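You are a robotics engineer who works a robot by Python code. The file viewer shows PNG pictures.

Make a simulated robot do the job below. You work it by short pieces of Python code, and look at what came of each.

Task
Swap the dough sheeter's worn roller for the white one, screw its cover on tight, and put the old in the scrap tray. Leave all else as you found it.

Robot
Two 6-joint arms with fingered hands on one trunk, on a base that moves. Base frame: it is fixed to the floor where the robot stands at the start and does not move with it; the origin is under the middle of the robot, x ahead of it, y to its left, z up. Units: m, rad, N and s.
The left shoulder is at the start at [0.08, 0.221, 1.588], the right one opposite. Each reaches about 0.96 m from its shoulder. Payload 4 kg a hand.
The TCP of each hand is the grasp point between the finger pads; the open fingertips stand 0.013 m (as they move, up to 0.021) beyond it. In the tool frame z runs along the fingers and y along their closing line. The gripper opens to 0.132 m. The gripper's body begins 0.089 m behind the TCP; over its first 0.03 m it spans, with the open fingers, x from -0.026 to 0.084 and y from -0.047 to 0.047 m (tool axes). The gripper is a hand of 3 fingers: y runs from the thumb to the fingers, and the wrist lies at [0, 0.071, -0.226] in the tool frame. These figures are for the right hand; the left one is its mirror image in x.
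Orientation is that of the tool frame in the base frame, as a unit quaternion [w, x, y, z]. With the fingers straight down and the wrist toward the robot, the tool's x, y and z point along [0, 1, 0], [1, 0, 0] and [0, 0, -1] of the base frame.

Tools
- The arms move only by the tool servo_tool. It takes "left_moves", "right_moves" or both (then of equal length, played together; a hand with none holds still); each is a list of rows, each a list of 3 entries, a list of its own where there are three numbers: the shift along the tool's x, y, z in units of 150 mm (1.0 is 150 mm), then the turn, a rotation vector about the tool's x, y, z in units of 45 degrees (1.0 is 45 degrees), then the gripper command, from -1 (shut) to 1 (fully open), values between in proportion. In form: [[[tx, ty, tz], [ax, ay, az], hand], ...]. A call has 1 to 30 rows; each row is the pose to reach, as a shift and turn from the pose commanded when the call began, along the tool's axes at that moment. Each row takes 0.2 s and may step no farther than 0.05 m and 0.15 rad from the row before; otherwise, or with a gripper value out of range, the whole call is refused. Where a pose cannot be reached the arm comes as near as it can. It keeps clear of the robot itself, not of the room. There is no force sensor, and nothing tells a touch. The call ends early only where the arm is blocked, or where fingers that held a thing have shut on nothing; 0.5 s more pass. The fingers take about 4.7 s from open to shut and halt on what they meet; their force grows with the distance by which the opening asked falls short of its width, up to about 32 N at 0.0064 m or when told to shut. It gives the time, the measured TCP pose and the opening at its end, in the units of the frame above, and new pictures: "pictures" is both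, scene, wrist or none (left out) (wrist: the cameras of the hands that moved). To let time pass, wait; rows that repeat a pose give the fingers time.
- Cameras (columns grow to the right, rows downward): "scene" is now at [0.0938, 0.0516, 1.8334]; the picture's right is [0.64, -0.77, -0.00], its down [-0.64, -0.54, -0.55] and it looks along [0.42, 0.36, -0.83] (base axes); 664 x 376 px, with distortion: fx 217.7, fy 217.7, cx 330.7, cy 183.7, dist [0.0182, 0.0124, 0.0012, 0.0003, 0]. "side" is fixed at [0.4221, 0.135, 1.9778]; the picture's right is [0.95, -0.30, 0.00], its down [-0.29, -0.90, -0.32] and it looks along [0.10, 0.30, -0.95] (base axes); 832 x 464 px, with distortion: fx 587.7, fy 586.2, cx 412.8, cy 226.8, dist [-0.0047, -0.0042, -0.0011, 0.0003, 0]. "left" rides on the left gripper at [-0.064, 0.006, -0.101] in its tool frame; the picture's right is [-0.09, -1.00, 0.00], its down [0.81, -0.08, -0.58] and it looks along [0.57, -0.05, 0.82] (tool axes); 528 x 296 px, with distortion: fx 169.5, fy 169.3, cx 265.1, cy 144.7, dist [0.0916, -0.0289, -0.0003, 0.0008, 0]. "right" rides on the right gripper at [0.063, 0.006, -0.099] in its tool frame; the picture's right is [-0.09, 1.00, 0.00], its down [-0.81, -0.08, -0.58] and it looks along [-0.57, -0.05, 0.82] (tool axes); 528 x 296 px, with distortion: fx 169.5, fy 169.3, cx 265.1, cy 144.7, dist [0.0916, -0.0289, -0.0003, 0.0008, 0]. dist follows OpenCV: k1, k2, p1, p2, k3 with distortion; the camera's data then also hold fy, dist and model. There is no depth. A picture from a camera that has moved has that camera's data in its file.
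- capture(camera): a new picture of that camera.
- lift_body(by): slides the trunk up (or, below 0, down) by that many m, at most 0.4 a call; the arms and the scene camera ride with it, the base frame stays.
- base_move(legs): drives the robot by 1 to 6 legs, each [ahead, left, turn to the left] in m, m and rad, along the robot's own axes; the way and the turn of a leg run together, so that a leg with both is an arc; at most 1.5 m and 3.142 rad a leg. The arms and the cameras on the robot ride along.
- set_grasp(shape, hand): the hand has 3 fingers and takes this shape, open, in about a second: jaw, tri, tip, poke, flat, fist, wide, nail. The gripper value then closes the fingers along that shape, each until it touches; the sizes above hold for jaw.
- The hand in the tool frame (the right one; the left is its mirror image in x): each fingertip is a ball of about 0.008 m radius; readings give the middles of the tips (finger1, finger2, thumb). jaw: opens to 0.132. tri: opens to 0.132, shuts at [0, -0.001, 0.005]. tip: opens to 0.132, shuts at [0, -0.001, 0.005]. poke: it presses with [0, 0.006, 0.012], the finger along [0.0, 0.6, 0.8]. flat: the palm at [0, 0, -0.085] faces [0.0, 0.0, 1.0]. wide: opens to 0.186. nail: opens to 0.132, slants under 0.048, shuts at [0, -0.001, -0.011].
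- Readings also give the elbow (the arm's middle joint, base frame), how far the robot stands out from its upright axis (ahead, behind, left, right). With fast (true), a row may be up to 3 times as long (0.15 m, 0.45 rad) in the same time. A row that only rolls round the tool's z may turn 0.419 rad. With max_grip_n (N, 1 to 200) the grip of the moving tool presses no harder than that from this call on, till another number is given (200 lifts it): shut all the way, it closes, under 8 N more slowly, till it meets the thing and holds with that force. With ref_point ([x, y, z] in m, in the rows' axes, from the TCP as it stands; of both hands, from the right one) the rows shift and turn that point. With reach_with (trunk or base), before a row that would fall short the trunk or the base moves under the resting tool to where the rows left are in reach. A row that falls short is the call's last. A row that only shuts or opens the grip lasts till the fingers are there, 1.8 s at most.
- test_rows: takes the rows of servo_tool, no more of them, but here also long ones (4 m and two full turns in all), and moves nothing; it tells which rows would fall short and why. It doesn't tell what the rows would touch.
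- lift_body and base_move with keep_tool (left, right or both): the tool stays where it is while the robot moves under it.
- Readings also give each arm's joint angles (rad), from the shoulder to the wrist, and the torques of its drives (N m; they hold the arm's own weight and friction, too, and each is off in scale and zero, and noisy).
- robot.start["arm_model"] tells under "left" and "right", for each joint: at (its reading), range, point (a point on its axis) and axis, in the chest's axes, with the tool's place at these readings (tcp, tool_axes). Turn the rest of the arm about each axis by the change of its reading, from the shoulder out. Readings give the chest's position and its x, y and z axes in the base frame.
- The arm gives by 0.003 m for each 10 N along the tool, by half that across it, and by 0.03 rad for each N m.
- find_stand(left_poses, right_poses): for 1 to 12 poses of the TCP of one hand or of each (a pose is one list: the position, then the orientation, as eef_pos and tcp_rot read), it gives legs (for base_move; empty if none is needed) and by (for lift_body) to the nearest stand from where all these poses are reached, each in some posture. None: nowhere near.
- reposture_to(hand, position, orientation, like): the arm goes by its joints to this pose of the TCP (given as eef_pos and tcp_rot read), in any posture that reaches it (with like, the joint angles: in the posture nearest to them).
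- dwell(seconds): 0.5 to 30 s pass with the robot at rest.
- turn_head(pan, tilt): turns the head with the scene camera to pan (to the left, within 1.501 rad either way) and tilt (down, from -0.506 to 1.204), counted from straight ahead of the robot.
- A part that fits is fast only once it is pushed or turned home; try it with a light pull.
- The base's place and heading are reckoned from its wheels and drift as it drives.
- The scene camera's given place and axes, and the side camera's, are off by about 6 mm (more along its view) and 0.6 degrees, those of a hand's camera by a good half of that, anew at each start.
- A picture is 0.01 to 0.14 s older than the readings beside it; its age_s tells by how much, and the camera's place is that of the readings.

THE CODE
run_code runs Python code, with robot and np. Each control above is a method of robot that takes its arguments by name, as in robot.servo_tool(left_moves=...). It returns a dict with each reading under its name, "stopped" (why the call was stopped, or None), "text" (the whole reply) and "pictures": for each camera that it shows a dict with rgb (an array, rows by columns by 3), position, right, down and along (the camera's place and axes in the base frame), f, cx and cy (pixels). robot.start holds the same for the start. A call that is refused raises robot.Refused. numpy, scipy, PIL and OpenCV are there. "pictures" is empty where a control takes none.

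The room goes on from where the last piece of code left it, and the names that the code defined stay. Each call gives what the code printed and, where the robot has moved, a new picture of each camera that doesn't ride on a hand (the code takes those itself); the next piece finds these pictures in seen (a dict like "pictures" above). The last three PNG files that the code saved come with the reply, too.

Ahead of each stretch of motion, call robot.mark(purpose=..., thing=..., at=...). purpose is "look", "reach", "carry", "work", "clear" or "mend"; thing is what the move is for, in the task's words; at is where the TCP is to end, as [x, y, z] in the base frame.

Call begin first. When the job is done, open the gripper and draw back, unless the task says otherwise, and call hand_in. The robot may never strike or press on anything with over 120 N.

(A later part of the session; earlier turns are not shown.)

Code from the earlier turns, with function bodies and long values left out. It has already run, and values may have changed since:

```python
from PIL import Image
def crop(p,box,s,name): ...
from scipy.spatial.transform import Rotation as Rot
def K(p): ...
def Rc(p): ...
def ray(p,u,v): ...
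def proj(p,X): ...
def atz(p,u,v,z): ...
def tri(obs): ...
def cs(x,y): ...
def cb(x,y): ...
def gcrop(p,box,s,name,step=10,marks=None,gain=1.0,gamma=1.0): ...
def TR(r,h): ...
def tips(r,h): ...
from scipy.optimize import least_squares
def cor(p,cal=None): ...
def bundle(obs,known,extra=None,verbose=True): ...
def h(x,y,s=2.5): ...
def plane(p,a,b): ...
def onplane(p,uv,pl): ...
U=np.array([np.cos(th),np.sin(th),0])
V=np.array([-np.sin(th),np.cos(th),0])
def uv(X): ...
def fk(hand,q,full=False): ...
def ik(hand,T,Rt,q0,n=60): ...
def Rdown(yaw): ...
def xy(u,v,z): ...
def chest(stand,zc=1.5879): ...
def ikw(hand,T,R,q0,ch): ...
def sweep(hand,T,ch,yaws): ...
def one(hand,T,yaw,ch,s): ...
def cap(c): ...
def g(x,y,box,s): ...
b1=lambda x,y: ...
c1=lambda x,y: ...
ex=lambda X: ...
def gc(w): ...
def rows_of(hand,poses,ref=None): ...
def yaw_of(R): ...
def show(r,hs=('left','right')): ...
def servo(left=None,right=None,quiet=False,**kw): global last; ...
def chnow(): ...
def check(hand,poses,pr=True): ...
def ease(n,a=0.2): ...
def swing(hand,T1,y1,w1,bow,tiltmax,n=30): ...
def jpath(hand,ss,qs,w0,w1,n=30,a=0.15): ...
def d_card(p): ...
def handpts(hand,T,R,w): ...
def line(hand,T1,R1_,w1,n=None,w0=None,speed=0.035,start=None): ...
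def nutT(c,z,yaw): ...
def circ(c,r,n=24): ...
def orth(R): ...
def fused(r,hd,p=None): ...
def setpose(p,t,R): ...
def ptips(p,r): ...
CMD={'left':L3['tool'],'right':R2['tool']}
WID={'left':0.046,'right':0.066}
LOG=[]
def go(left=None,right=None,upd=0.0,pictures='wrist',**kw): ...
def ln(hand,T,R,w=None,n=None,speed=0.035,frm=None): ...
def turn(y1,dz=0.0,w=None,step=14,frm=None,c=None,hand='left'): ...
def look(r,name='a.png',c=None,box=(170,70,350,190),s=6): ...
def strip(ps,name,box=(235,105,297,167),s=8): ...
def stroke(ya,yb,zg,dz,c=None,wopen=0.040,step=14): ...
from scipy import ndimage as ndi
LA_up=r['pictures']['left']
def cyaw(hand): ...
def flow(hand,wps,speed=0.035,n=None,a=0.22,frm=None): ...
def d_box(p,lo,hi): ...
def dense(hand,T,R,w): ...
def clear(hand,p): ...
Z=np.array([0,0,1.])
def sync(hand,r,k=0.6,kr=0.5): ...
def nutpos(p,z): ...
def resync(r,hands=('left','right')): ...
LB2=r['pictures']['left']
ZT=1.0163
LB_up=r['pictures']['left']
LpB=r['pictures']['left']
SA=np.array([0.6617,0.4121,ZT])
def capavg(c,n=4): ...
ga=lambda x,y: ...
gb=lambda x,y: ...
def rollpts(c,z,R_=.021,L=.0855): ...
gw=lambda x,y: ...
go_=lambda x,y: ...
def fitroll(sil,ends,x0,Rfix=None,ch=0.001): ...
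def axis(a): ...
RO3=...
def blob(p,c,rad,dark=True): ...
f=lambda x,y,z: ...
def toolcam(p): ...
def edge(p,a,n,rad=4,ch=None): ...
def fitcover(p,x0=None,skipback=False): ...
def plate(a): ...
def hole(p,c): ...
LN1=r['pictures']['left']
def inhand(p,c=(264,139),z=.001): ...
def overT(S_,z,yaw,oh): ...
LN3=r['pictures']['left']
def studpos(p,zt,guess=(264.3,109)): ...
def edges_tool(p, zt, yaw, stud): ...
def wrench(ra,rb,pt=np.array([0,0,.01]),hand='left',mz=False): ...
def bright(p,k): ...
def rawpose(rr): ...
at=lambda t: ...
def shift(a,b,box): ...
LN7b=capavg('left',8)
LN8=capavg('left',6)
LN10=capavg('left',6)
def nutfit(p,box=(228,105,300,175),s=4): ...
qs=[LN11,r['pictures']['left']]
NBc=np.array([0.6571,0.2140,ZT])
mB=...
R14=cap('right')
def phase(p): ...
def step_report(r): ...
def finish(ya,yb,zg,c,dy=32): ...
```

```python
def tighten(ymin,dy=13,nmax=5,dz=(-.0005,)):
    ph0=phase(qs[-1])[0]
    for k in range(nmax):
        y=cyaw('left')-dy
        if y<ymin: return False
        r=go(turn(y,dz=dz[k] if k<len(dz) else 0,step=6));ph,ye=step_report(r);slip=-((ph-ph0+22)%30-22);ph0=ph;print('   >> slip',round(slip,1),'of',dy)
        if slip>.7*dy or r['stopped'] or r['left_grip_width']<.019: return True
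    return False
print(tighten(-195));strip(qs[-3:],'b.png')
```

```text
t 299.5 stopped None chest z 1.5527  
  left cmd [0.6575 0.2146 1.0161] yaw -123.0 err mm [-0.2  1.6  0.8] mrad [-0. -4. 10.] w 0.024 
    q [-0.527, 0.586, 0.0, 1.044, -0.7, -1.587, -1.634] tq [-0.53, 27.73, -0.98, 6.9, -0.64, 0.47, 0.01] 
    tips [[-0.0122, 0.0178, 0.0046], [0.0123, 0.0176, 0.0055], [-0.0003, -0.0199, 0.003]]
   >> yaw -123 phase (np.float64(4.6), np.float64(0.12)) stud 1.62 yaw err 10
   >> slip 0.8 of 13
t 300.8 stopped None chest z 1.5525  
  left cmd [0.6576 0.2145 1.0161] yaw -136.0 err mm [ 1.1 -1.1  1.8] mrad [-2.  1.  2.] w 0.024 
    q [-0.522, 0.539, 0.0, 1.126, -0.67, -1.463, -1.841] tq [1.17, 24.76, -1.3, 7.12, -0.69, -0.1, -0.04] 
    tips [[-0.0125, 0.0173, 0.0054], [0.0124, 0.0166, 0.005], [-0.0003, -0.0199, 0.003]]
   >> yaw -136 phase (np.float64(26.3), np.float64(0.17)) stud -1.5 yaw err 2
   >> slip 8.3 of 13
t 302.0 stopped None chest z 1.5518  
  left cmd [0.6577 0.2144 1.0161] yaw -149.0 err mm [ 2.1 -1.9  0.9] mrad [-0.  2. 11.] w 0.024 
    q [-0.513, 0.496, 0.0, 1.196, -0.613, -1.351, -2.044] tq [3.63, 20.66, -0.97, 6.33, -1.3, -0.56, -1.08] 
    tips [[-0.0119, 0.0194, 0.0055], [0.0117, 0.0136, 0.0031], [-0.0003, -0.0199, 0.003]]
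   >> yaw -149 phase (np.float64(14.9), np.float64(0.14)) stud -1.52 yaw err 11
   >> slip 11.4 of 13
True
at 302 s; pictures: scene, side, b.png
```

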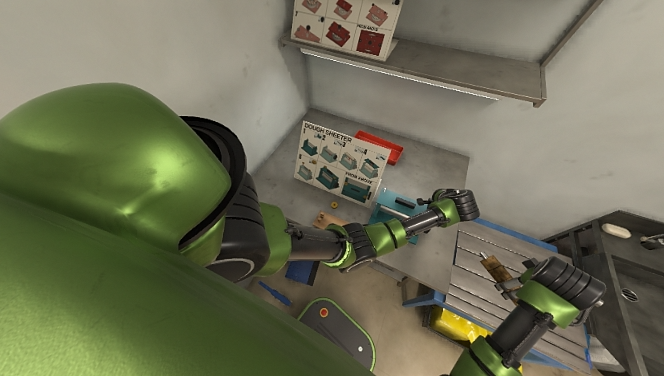

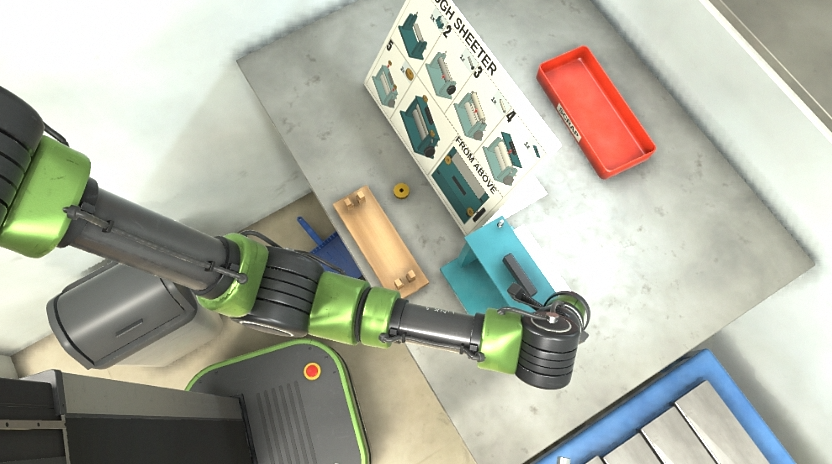

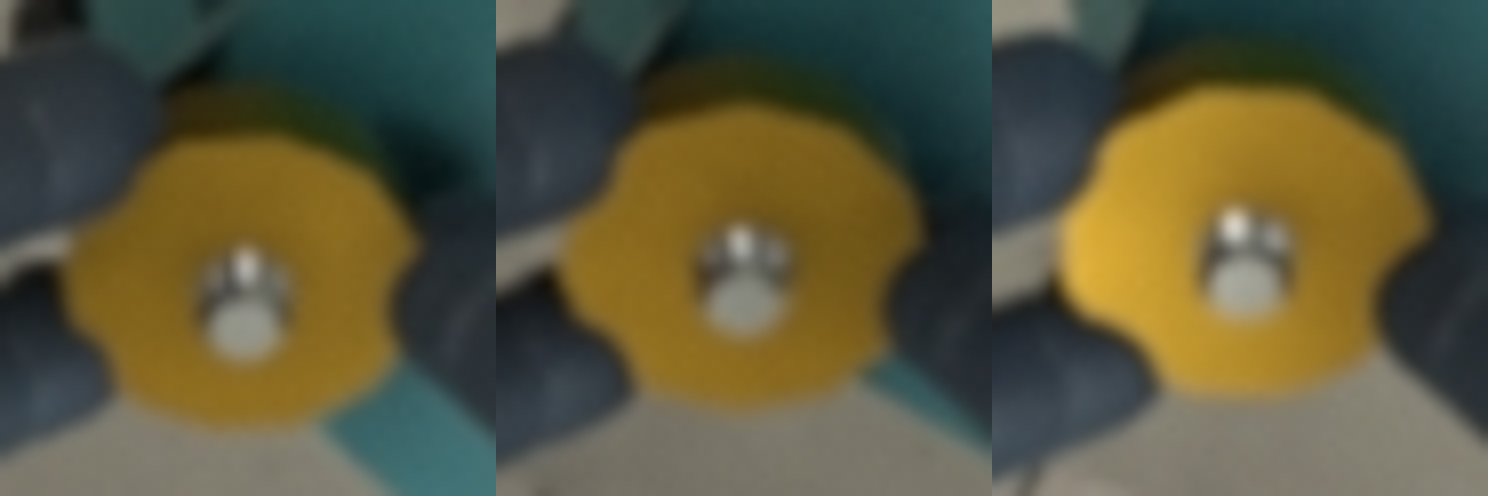

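```python
T,R=CMD['left'];r=go([(T,R,.040)]);step_report(r);rf=r
r=go([(T,R,0.0)]);step_report(r);rg=r
print(tighten(-195,dz=(-.0002,),nmax=3));print(wrench(rg,LOG[-1],pt=np.array([0,0,.005]),mz=True));strip(qs[-3:],'b.png')
```

```text
t 303.5 stopped None chest z 1.5517  
  left cmd [0.6577 0.2144 1.0161] yaw -149.0 err mm [0.9 0.7 0.4] mrad [3. 0. 2.] w 0.0399 
    q [-0.511, 0.49, 0.0, 1.203, -0.613, -1.346, -2.054] tq [-0.51, 24.91, -1.1, 6.84, -0.38, 0.11, 0.13] 
    tips [[-0.0116, 0.0284, 0.0072], [0.0111, 0.028, 0.0042], [0.0009, -0.0284, 0.0038]]
   >> yaw -149 phase (np.float64(12.6), np.float64(0.16)) stud 1.54 yaw err 2
t 305.2 stopped None chest z 1.552  
  left cmd [0.6577 0.2144 1.0161] yaw -149.0 err mm [ 0.8  1.4 -0.3] mrad [ 1.  2. -0.] w 0.025 
    q [-0.51, 0.49, 0.0, 1.201, -0.609, -1.344, -2.056] tq [-0.73, 25.91, -1.31, 7.63, -0.32, -0.14, 0.11] 
    tips [[-0.0121, 0.0183, 0.004], [0.0123, 0.018, 0.0052], [0.0, -0.0177, 0.0031]]
   >> yaw -149 phase (np.float64(11.9), np.float64(0.09)) stud 3.8 yaw err 0
t 306.4 stopped None chest z 1.5521  
  left cmd [0.6578 0.2142 1.0159] yaw -162.0 err mm [ 1.4  0.2 -0. ] mrad [ 2. -3. 14.] w 0.0241 
    q [-0.497, 0.454, 0.0, 1.258, -0.529, -1.237, -2.262] tq [-0.66, 21.86, -0.68, 7.14, -0.48, 0.0, -0.67] 
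    tips [[-0.013, 0.0186, 0.0053], [0.0113, 0.0173, 0.0033], [0.0, -0.0177, 0.0031]]
   >> yaw -162 phase (np.float64(30.0), np.float64(0.22)) stud 4.79 yaw err 14
   >> slip 11.9 of 13
True
(array([ 1.63,  0.76, -2.64, -0.83]), array([0.28, 0.48, 0.96, 0.06]), array([ 0.3,  2.7, -0. , -1.7,  0.2, -0.2, -0.1]))
at 306 s; pictures: scene, side, b.png
```

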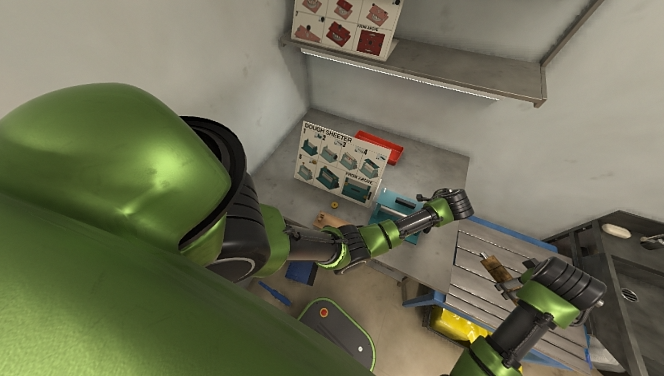

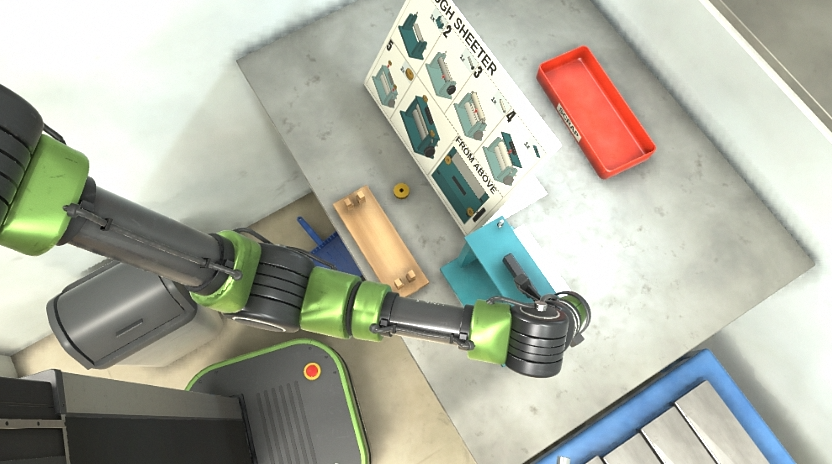

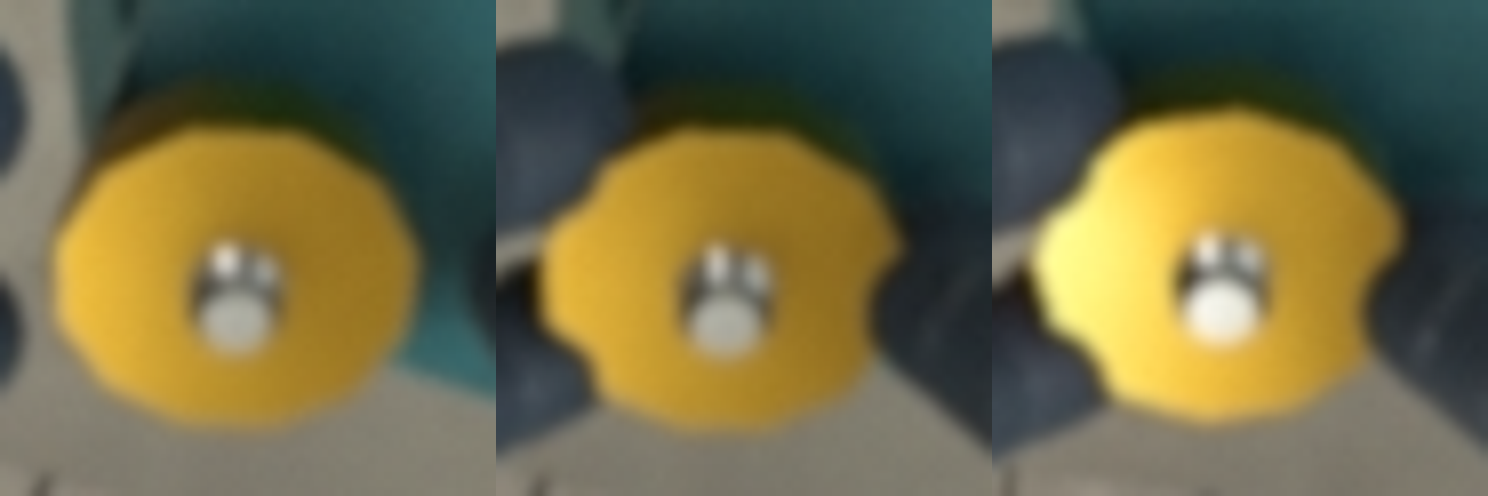

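```python
robot.mark(purpose='clear',thing='near nut of the cover',at=(CMD['left'][0]+Z*.035).tolist())
T,R=CMD['left'];r=go([(T,R,.046)]);LBtight=r['pictures']['left'];print(phase(LBtight),r['trunk travel left (down, up)']);assert r['left_grip_width']>.04
r=robot.lift_body(by=min(0.035,r['trunk travel left (down, up)'][1]));last=r;print(r['chest position'],r['stopped']);resync(r)
PA2=xy(.6541,.429,0)
robot.mark(purpose='reach',thing='far nut of the cover',at=(PA2+Z*.8755).tolist())
p=flow('left',[(xy(.65,.09,1.075),-155,.046),(xy(.63,.41,1.05),-124,.046),(nutT(PA2,.95,-120),-120,.046),(nutT(PA2,.895,-120),-120,.046)],speed=.045);clear('left',p)
H=np.vstack([dense('left',*a) for a in p]);d=min(d_box(H,(.708,.10,1),(.724,.18,1.024)).min(),d_box(H,(.685,.042,1),(.694,.051,1.023)).min());print(d);assert d>.012
r=go(p);sync('left',r,.7,.5);LM0=r['pictures']['left']
gcrop(LM0,(170,50,350,190),6,'a.png',marks=proj(cor(LM0),np.vstack([PA2+Z*.875,circ(PA2+Z*.875,.016)])),gain=1.2)
```

```text
t 307.7 stopped None chest z 1.5529  
  left cmd [0.6578 0.2142 1.0159] yaw -162.0 err mm [1.5 1.4 0.8] mrad [ 5. -6.  2.] w 0.0459 
    q [-0.496, 0.449, 0.0, 1.265, -0.524, -1.232, -2.278] tq [-0.77, 23.32, -1.15, 6.9, -0.37, 0.14, 0.17] 
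    tips [[-0.0121, 0.0313, 0.0045], [0.0115, 0.031, 0.0051], [0.0002, -0.0324, 0.0046]]
(np.float64(28.8), np.float64(0.16)) [-0.805, 0.035]
[0.0359, 0.2286, 1.5869] None
left shift [0.0007 0.0016 0.0362] [ 0.0045 -0.0034  0.0021]
right shift [-0.0002 -0.0008  0.0344] [ 0.0024  0.0028 -0.0016]
rows 15 card 0.013 sheeter 0.040 cradle 0.023
0.01838980284995986
t 313.1 stopped None chest z 1.5882  
  left cmd [0.5292 0.577  0.895 ] yaw -120.0 err mm [-0.5  0.5 -2.6] mrad [-1. -1. -6.] w 0.0457 
    q [0.173, 0.045, 0.0, 1.356, -0.621, -1.0, -2.033] tq [-1.18, 13.47, -1.03, 6.61, -0.4, 0.01, 0.22] 
    tips [[-0.0121, 0.0313, 0.0045], [0.0116, 0.0314, 0.0056], [0.0002, -0.0324, 0.0046]]
at 313 s; pictures: scene, side, a.png
```

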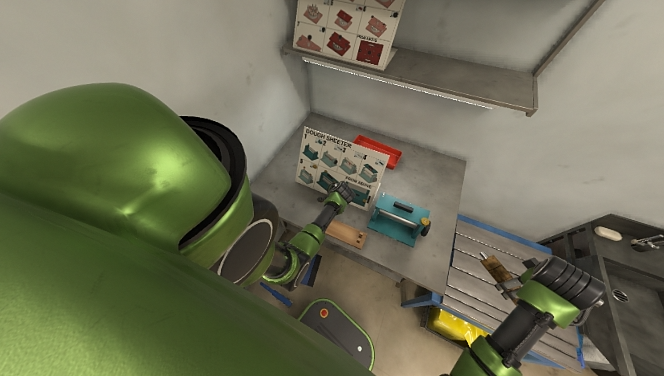

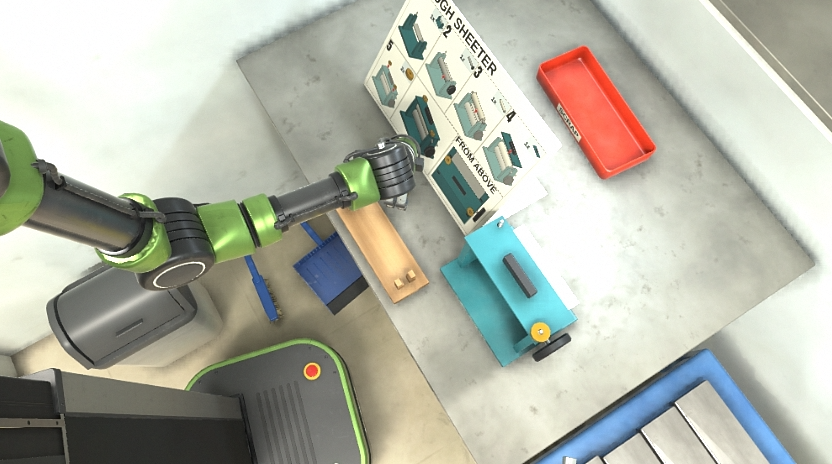

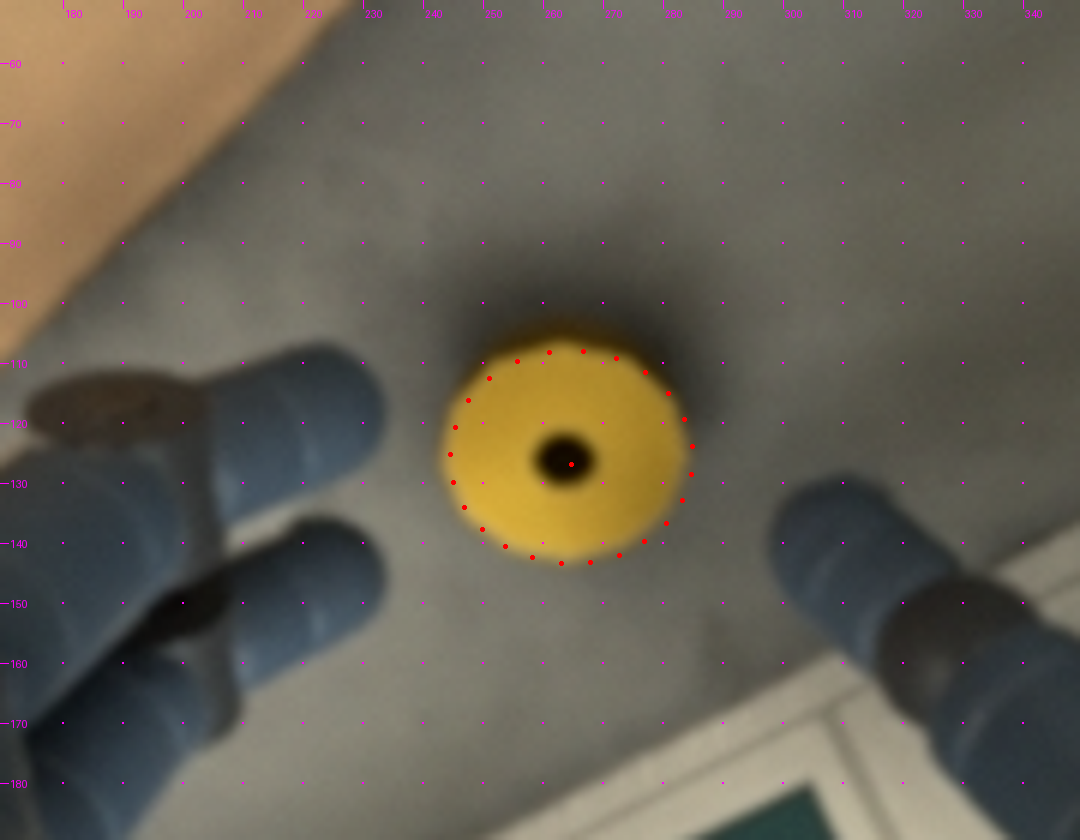

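```python
OFF=np.array([0.0005,0.0004,0])
NP=atz(cor(LM0),*hole(LM0,(263.5,126)),.875);print(uv(NP))
p=ln('left',nutT(NP,.8762,-120),Rdown(-120),w=.042,n=3);r=go(p);LM1=r['pictures']['left'];hh=hole(LM1,(266,139));print(hh)
if np.linalg.norm(hh-[265.3,139.3])<2.2:
    r=go([(p[-1][0],p[-1][1],0.0)]);LM2=r['pictures']['left'];print(hole(LM2,(266,139)),inhand(LM2));strip([LA_up,LM1,LM2],'b.png')
else: strip([LpB,LM1],'b.png')
```

```text
[0.653  0.4288 0.875 ]
t 314.4 stopped None chest z 1.5882  
  left cmd [0.5276 0.5765 0.8762] yaw -120.0 err mm [ 0.3 -1.6 -0.8] mrad [-1. -1. -6.] w 0.0428 
    q [0.166, 0.056, 0.0, 1.29, -0.644, -0.96, -1.99] tq [-0.89, 13.91, -1.1, 6.49, -0.46, 0.2, 0.18] 
    tips [[-0.0126, 0.0281, 0.0045], [0.012, 0.0285, 0.0066], [-0.0001, -0.0302, 0.0039]]
[267.6339 138.3928]
at 314 s; pictures: scene, side, b.png
```

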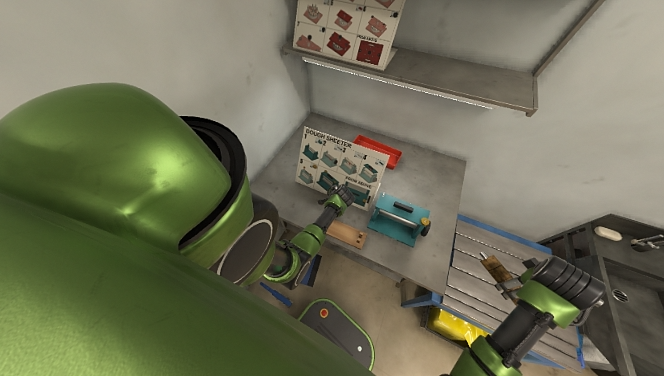

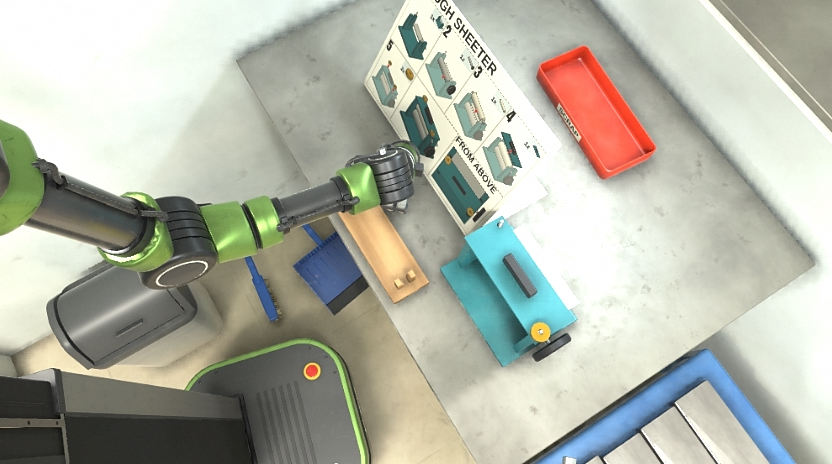

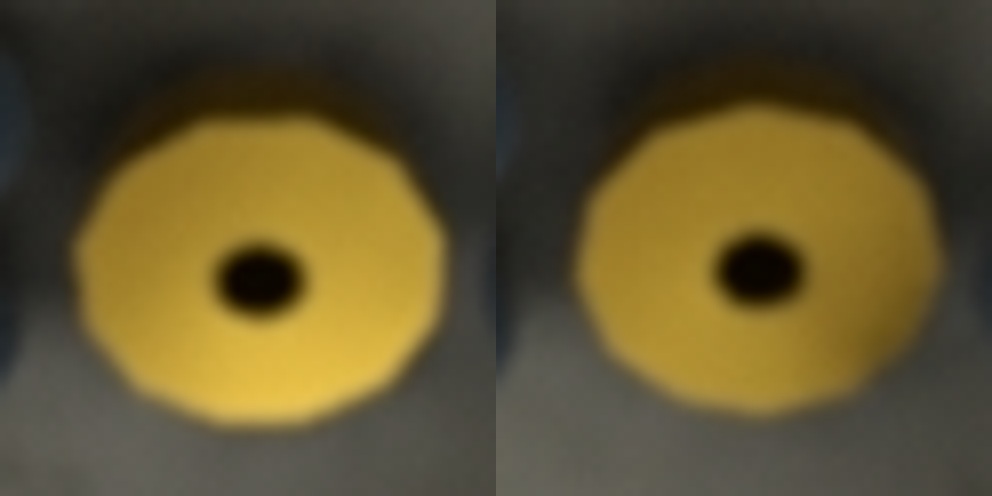

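```python
r=go([(p[-1][0],p[-1][1],0.0)]);LM2=r['pictures']['left'];oh=inhand(LM2,(265,139));print(hole(LM2,(265,139)),oh);sync('left',r,.6,.7)
assert .02<r['left_grip_width']<.029 and np.linalg.norm(oh)<.004
robot.mark(purpose='carry',thing='far nut of the cover',at=[float(SA[0]),float(SA[1]),1.021])
SAa=SA+[.001,0,0]
p=flow('left',[(CMD['left'][0]+Z*.06,-120,0),(xy(.65,.42,1.01),-116,0),(xy(.68,.26,1.068),-100,0),(overT(SAa,1.052,-84,oh),-84,0)],speed=.04);clear('left',p)
r=go(p);sync('left',r,.7,.4);rfree=r;LM3=capavg('left',5);setpose(LM3,*CMD['left'])
s,px=studpos(LM3,CMD['left'][0][2]);print(px,s,inhand(LM3,(265,139)),CMD['left'][0],CMD['left'][0]+CMD['left'][1]@s)
strip([LA_up,LM3],'b.png',box=(190,60,310,180),s=6)
```

```text
t 315.9 stopped None chest z 1.5882  
  left cmd [0.5276 0.5765 0.8762] yaw -120.0 err mm [ 0.8 -0.9 -0.8] mrad [-1. -2. -7.] w 0.0221 
    q [0.166, 0.058, 0.0, 1.288, -0.646, -0.958, -1.988] tq [-0.26, 13.94, -1.13, 6.77, -0.35, 0.09, 0.16] 
    tips [[-0.0128, 0.0195, 0.0058], [0.0122, 0.016, 0.0052], [-0.0001, -0.0193, 0.0029]]
[263.9579 137.139 ] [-0.001   0.0015  0.    ]
rows 12 card 0.014 sheeter 0.038 cradle 0.020
t 318.8 stopped None chest z 1.5875  
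  left cmd [0.6635 0.4137 1.052 ] yaw -84.0 err mm [ 2.2 -0.4  0. ] mrad [-3. -0.  5.] w 0.0219 
    q [-0.188, 0.539, 0.0, 1.124, -0.686, -1.831, -1.398] tq [-0.16, 26.09, -0.78, 6.61, -0.4, -0.11, 0.22] 
    tips [[-0.0128, 0.0195, 0.0058], [0.0122, 0.016, 0.0052], [-0.0001, -0.0193, 0.0029]]
(np.float64(265.2641220073273), np.float64(102.0)) [-0.0037  0.0005  0.    ] [-0.0011  0.0015  0.    ] [0.6651 0.4134 1.052 ] [0.6615 0.4126 1.052 ]
at 319 s; pictures: scene, side, b.png
```

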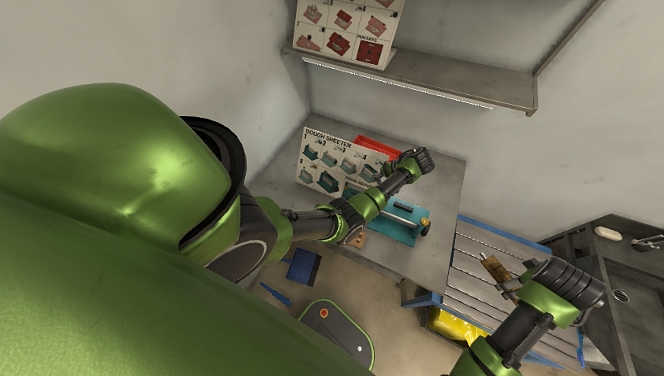

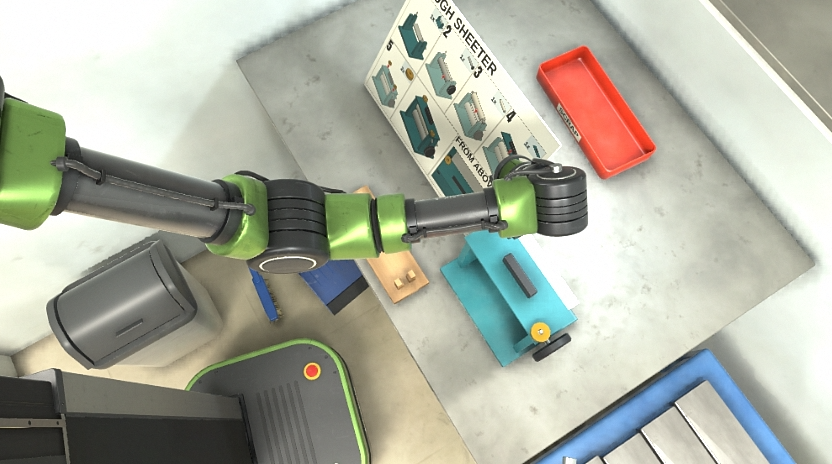

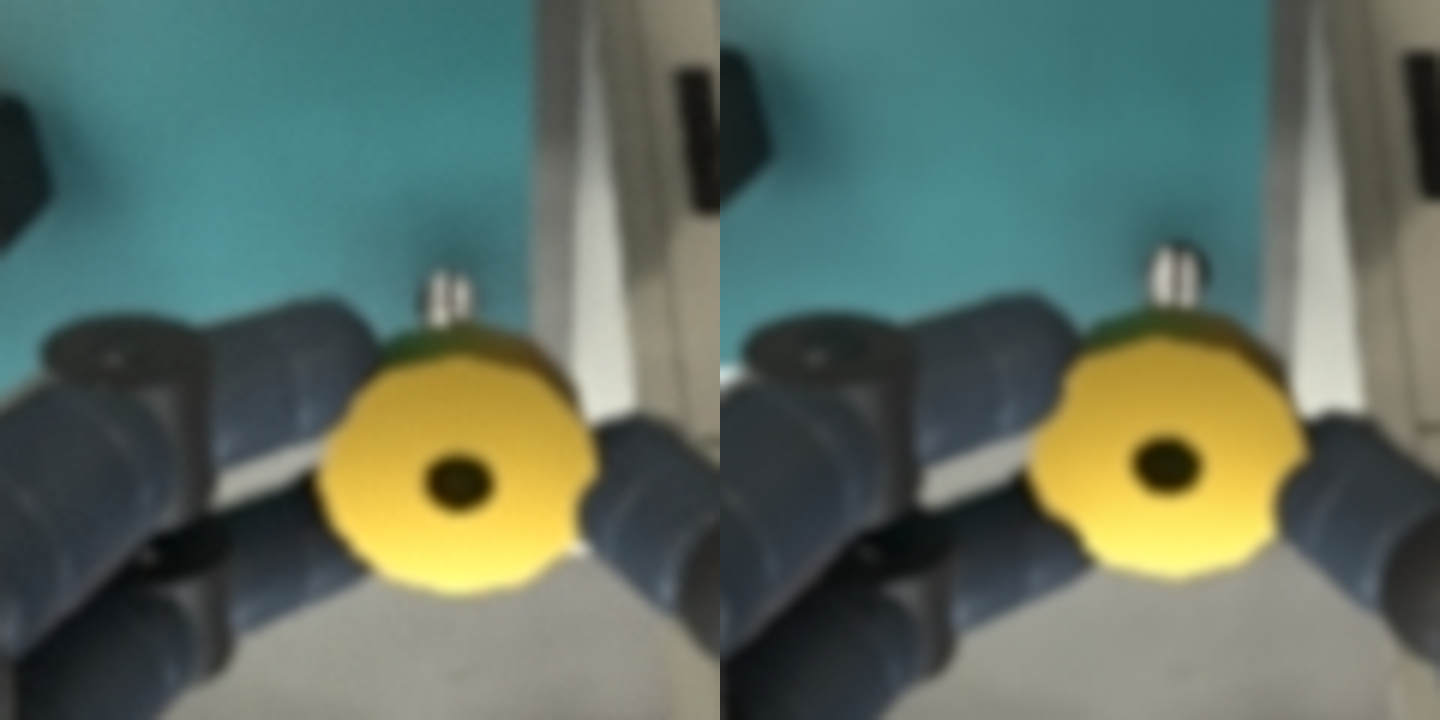

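```python
print(studpos(LM3,1.052,(265.3,105.5)),studpos(LA_up,1.0523))
def fitnut(p,tw=.010):
    q=toolcam(p);hc=hole(p,nutfit(p)[0]+[0,.8]);ph=np.radians(phase(p)[0]);x=np.r_[atz(q,*hc,.001),0,0,0]
    d=np.arange(0,360,3.);ok=~(((d>42)&(d<80))|((d>100)&(d<140))|((d>258)&(d<305)));an=np.radians(d[ok]);ab=np.radians(np.r_[150:166:3,196:228:3].astype(float))
    rad=lambda a:.016*np.cos(np.pi/12)/np.cos((a-ph)%(np.pi/6)-np.pi/12)
    PP=lambda a,z:np.stack([rad(a)*np.cos(a),rad(a)*np.sin(a),z+0*a],1);P0=np.vstack([PP(an,0),PP(ab,tw)])
    W_=lambda x,P:Rot.from_rotvec(x[3:]).apply(P)+x[:3]
    for it in range(2):
        a=proj(q,W_(x,P0));n=proj(q,W_(x,P0*[1.05,1.05,1]))-a;n/=np.linalg.norm(n,axis=1)[:,None];E=np.array([edge(p,a[i],n[i],2.5)[0] for i in range(len(a))])
        s=least_squares(lambda x:np.r_[((proj(q,W_(x,P0))-E)*n).sum(1)/.3,(proj(q,x[:3])[0]-hc)/.1,x[5]/.01],x,loss='soft_l1',x_scale=.001);x=s.x
    return (x*1e3).round(1),(W_(x,np.array([0,0,.013]))*1e3).round(1)
for n,p in(('B_up',LB_up),('A_up',LA_up),('N1 table',LN1),('M1 table',LM1),('N3',LN3),('N7',LN7b),('N8',LN8),('N10',LN10),('M2',LM2),('M3',LM3)): print(n,*fitnut(p))
strip([LA_up,LM1,LM3],'b.png',box=(235,95,297,167))
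```

```text
(array([-0.0037,  0.0007,  0.    ]), (np.float64(265.0135777325187), np.float64(102.0))) (array([0.    , 0.0011, 0.    ]), (np.float64(264.636186770428), np.float64(105.7)))
scipy/ndimage/_measurements.py:1550: RuntimeWarning: invalid value encountered in scalar divide
  results = [sum_labels(input * grids[dir].astype(float), labels, index) / normalizer
B_up [-0.3  0.5 -1.1 18.4 39.3  0.3] [ 0.2  0.3 11.9]
A_up [-1.4  0.1 -3.3 24.3 48.9 -3.2] [-0.7 -0.2  9.6]
N1 table [-0.5  1.1 -0.7  5.  19.1 -6.7] [-0.3  1.  12.3]
M1 table [ -0.7  -1.    0.2 -55.7  34.  -88.7] [-0.2 -0.3 13.1]
N3 [-0.3  2.1 -0.4 57.5 41.3 -4.7] [ 0.2  1.4 12.6]
N7 [ -0.8   0.9  -1.3  15.3  62.2 -19.3] [ 0.   0.7 11.7]
N8 [-0.7  0.8 -0.9 23.7 44.2 -5. ] [-0.1  0.5 12. ]
N10 [ -0.8   0.7  -1.2  -1.1  70.4 -43.2] [ 0.1  0.7 11.8]
M2 [ -2.4   1.6  -1.5  42.9  38.9 -10.7] [-1.9  1.  11.5]
M3 [-2.3  1.5 -1.2 57.  52.7 -6.8] [-1.6  0.8 11.8]
at 319 s; pictures: b.png
```

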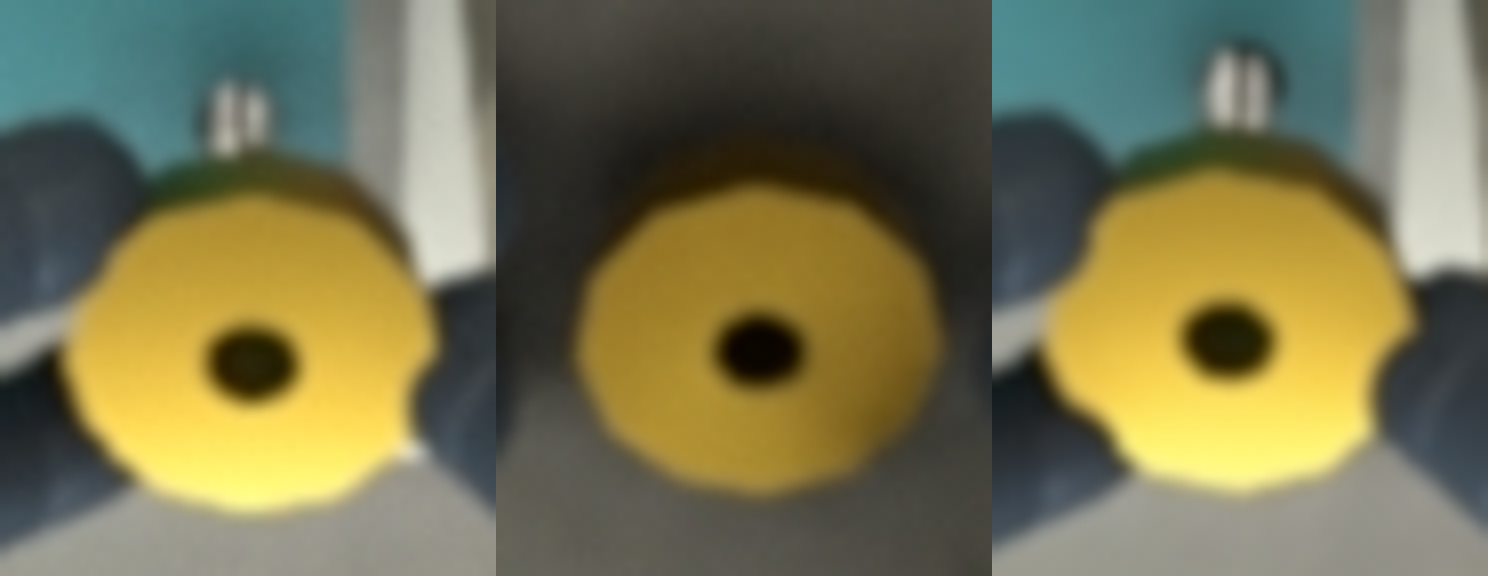

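```python
RA=Rdown(-84);TA=(CMD['left'][0]+RA@np.array([-0.0015,-0.0005,0]))*[1,1,0]
r=go([(TA+Z*z,RA,0.) for z in(1.049,1.044,1.0405)]);rfree=r;LM4=capavg('left',5)
def edgesA(p,zt,stud,yaw=-84):
    q=toolcam(p);R=Rdown(yaw);out={}
    for n,pts_,dirn,z in(('front',[(-.067,s) for s in(-.02,-.01,0,.006)],V,1.0023),('left',[(s,.012) for s in(-.05,-.04,-.02,-.01)],U,1.0023),('back',[(.013,s) for s in(-.07,-.08,-.09)],V,1.0023),('htop',[(-.0195,s) for s in(-.065,-.075)],V,1.0243),('hend',[(s,-.056) for s in(-.024,-.03)],U,1.0023)):
        P_=np.array([stud+R.T@(a*U+b*V)+[0,0,zt-z] for a,b in pts_]);a=proj(q,P_);t=proj(q,P_+R.T@dirn*.001)-a;nn=np.stack([t[:,1],-t[:,0]],1);nn/=np.linalg.norm(nn,axis=1)[:,None]
        E=[edge(p,a[i],nn[i],3.5)[0] for i in range(len(a))];ax=U if dirn is V else V
        out[n]=np.array([(R@atz(q,*e,zt-z))@ax for e in E])*1e3
    return out
eA=edgesA(LM3,1.052,np.array([-.003,.0007,0]));print(eA)
for zt in(1.0395,1.0405,1.0415): e4=edgesA(LM4,zt,np.array([-.0015,.0012,0]));print(zt,{k:(e4[k]-eA[k]).round(1) for k in eA})
print(fitnut(LM4),inhand(LM4,(264,137)));strip([LM3,LM4],'b.png',box=(190,60,310,180),s=6)
```

```text
t 320.7 stopped None chest z 1.5875  
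  left cmd [0.6635 0.4138 1.0405] yaw -84.0 err mm [ 0.7 -0.3 -0.1] mrad [-4. -1.  4.] w 0.0222 
    q [-0.187, 0.532, 0.0, 1.105, -0.682, -1.808, -1.382] tq [0.02, 24.34, -1.07, 6.89, -0.56, -0.27, 0.08] 
    tips [[-0.0122, 0.0188, 0.0052], [0.0122, 0.016, 0.0052], [-0.0001, -0.0193, 0.0029]]
{'front': array([-71.138 , -71.0846, -70.9813, -70.9297]), 'left': array([13.655 , 13.7548, 13.5248, 13.1578]), 'back': array([11.3442,  8.0017,  7.9001]), 'htop': array([-23.4723, -23.6197]), 'hend': array([-56.0062, -55.929 ])}
1.0395 {'front': array([1.4, 1.4, 1.4, 1.3]), 'left': array([-1.1, -1.4, -1.4, -1.1]), 'back': array([-2.9,  4.5,  0.7]), 'htop': array([0.6, 0.7]), 'hend': array([-0.5, -0.3])}
1.0405 {'front': array([1.4, 1.4, 1.4, 1.3]), 'left': array([-1.1, -1.3, -1.3, -1. ]), 'back': array([-2.8,  4.7,  1.1]), 'htop': array([0.9, 0.9]), 'hend': array([-0.9, -0.7])}
1.0415 {'front': array([1.3, 1.4, 1.4, 1.3]), 'left': array([-1. , -1.3, -1.2, -1. ]), 'back': array([-2.7,  5. ,  1.5]), 'htop': array([1.3, 1.2]), 'hend': array([-1.3, -1.2])}
(array([-2.4,  1.4, -1.4, 45.3, 47.5, -5.1]), array([-1.8,  0.8, 11.6])) [-0.001   0.0014  0.    ]
at 321 s; pictures: scene, side, b.png
```

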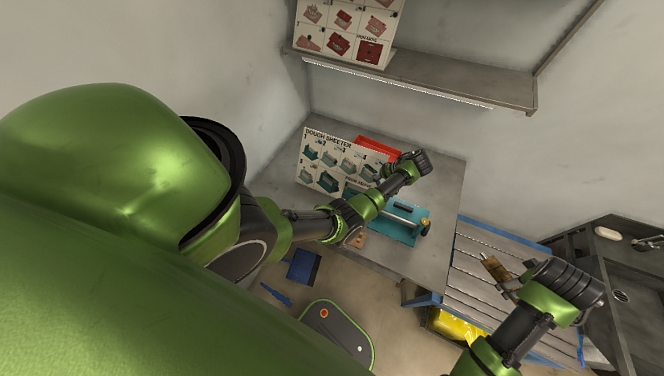

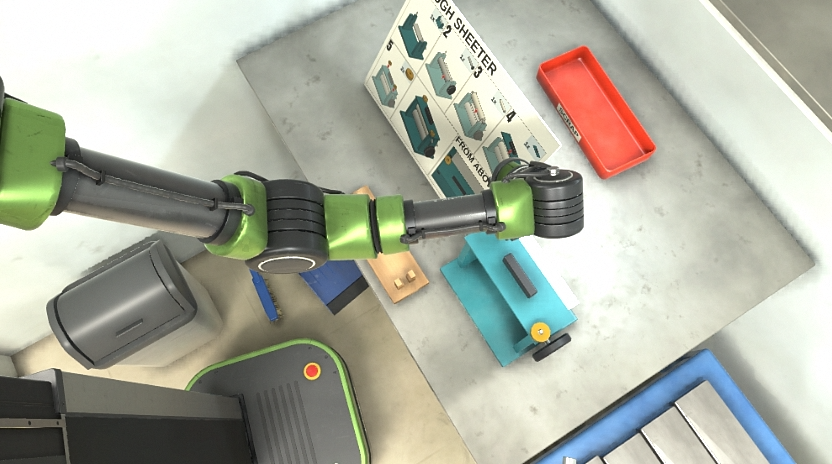

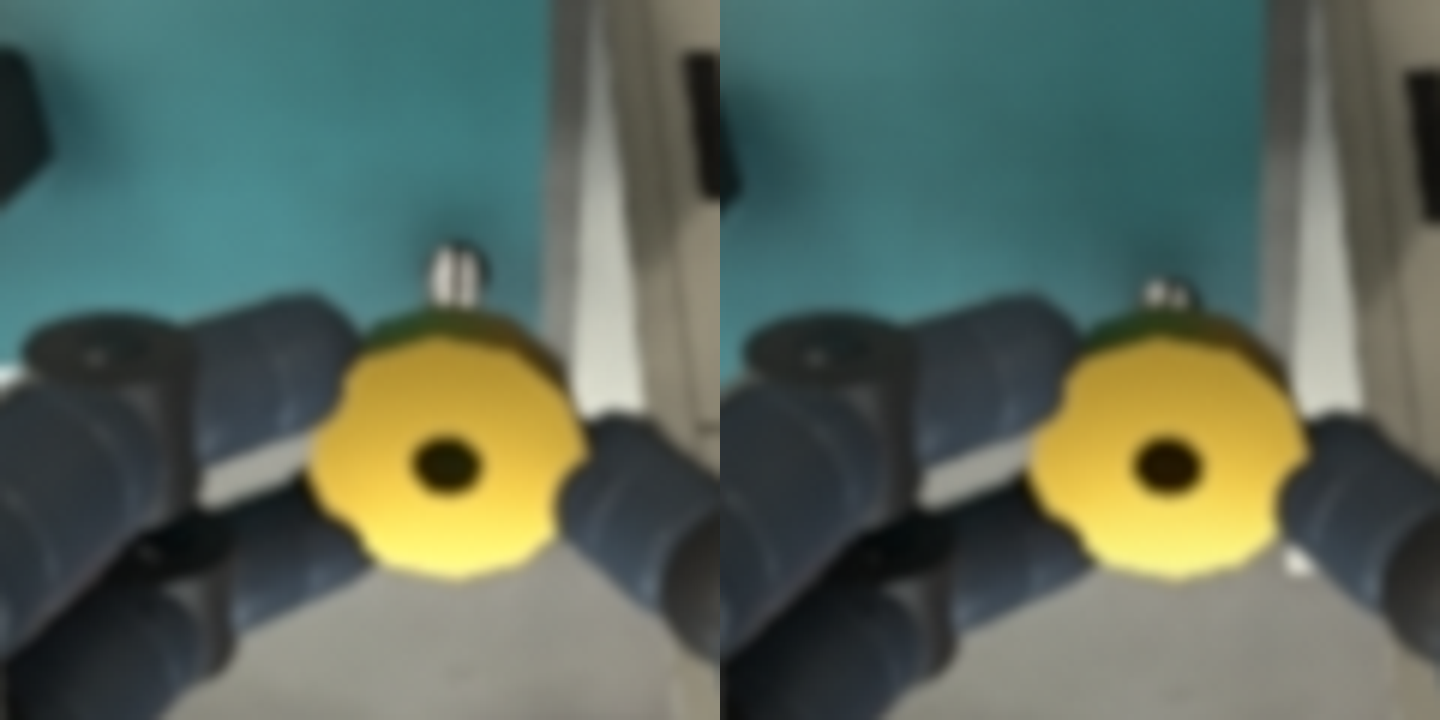

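```python
p=capavg('left');gcrop(p,(190,70,340,190),7,'a.png')
s=cap('side');Image.fromarray(s['rgb']).save('b.png')
```

```text
at 321 s; pictures: a.png, b.png
```

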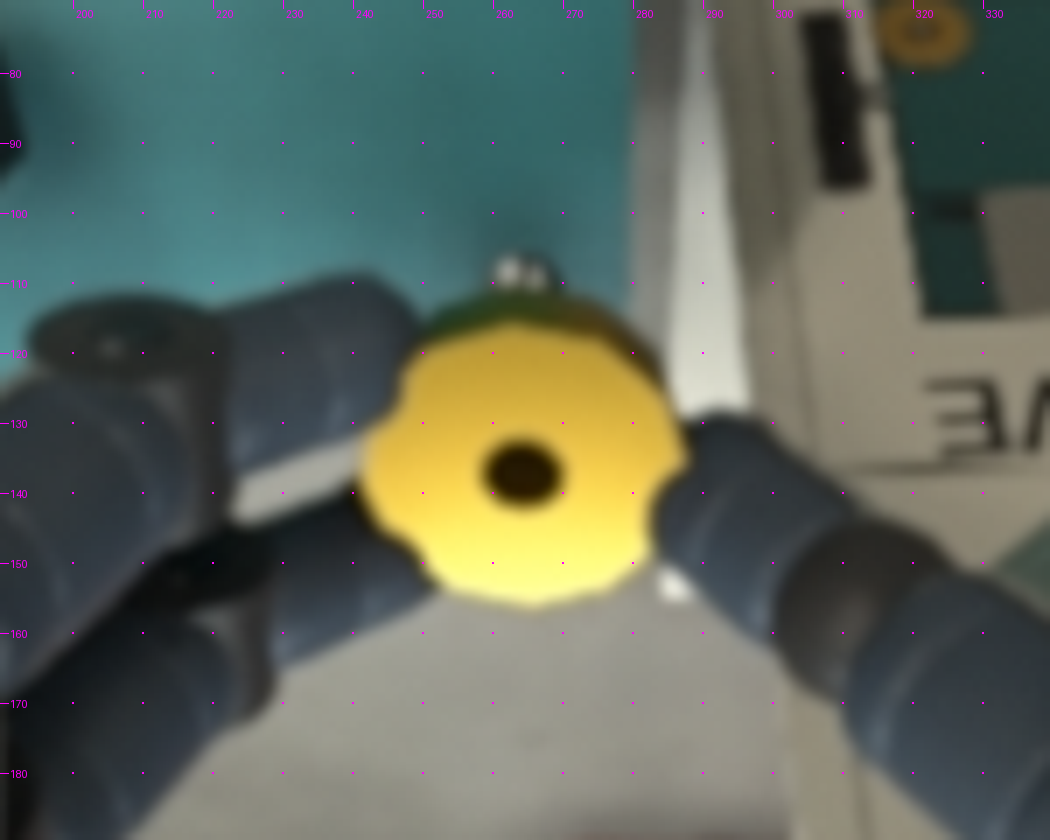

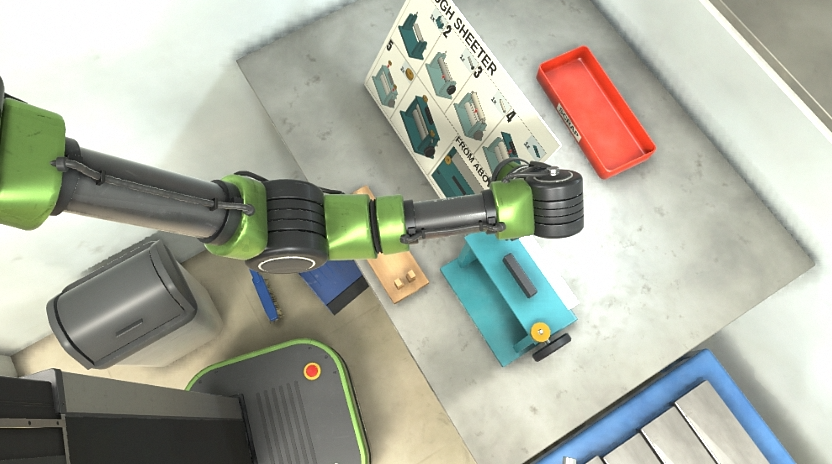

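```python
TA=TA+RA@np.array([-.0002,.0004,0]);print(TA)
robot.mark(purpose="carry",thing="far cover nut onto its stud",at=list(TA+Z*1.019))
r=go([(TA+Z*z,RA,0.) for z in (1.0385,1.0368,1.0352,1.034,1.0328)])
print(wrench(rfree,r));p=r['pictures']['left'];print(fitnut(p))
gcrop(p,(190,70,340,190),7,'a.png')
```

```text
[0.6634 0.4134 0.    ]
t 322.2 stopped None chest z 1.5887  
  left cmd [0.6634 0.4134 1.0328] yaw -84.0 err mm [0.4 0.4 0.9] mrad [-4.  1.  3.] w 0.0222 
    q [-0.187, 0.532, 0.0, 1.082, -0.677, -1.792, -1.368] tq [1.04, 24.97, -0.82, 5.85, -0.81, -0.28, 0.13] 
    tips [[-0.012, 0.0197, 0.0049], [0.0122, 0.016, 0.0052], [-0.0001, -0.0193, 0.0029]]
(array([-0.32,  1.49, -1.35]), array([0.29, 0.38, 0.89]), array([-0.4, -1.8, -0. ,  1.4, -0.2,  0.4, -0.4]))
(array([-2.2,  1.3, -1.1, 38.6, 56.7, -5.9]), array([-1.4,  0.8, 11.9]))
at 322 s; pictures: scene, side, a.png
```

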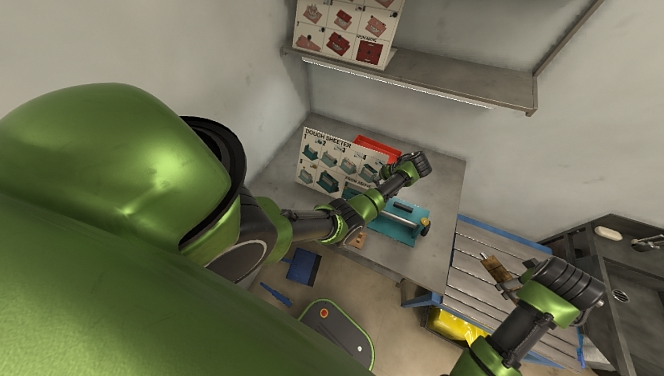

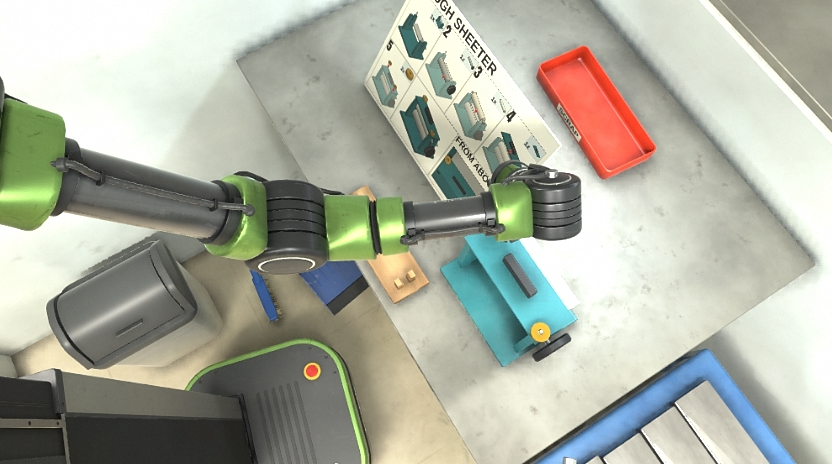

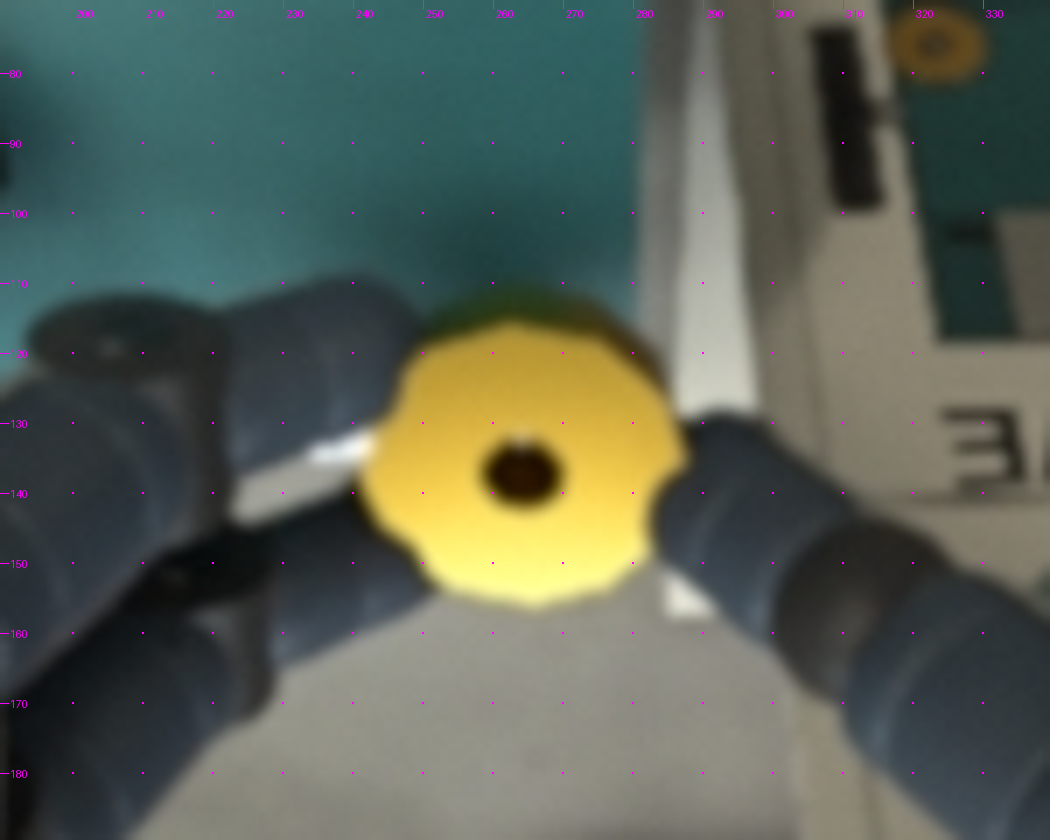

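```python
r=go([(TA+Z*z,RA,0.) for z in (1.0305,1.027,1.0235,1.021,1.0192)])
print(wrench(rfree,r));p=r['pictures']['left']
gcrop(p,(190,70,340,190),7,'a.png')
```

```text
t 323.5 stopped None chest z 1.5887  
  left cmd [0.6634 0.4134 1.0192] yaw -84.0 err mm [ 0.6 -0.7  1. ] mrad [-5. -0.  4.] w 0.0219 
    q [-0.187, 0.538, 0.0, 1.037, -0.67, -1.759, -1.34] tq [1.57, 22.74, -0.91, 6.16, -0.81, -0.5, 0.04] 
    tips [[-0.0123, 0.0188, 0.0054], [0.0119, 0.0152, 0.0045], [-0.0001, -0.0193, 0.0029]]
(array([ 0.59,  1.98, -1.75]), array([0.29, 0.38, 0.89]), array([-1.1, -0. , -0. , -0.4, -0.5,  0.3, -0.3]))
at 324 s; pictures: scene, side, a.png
```

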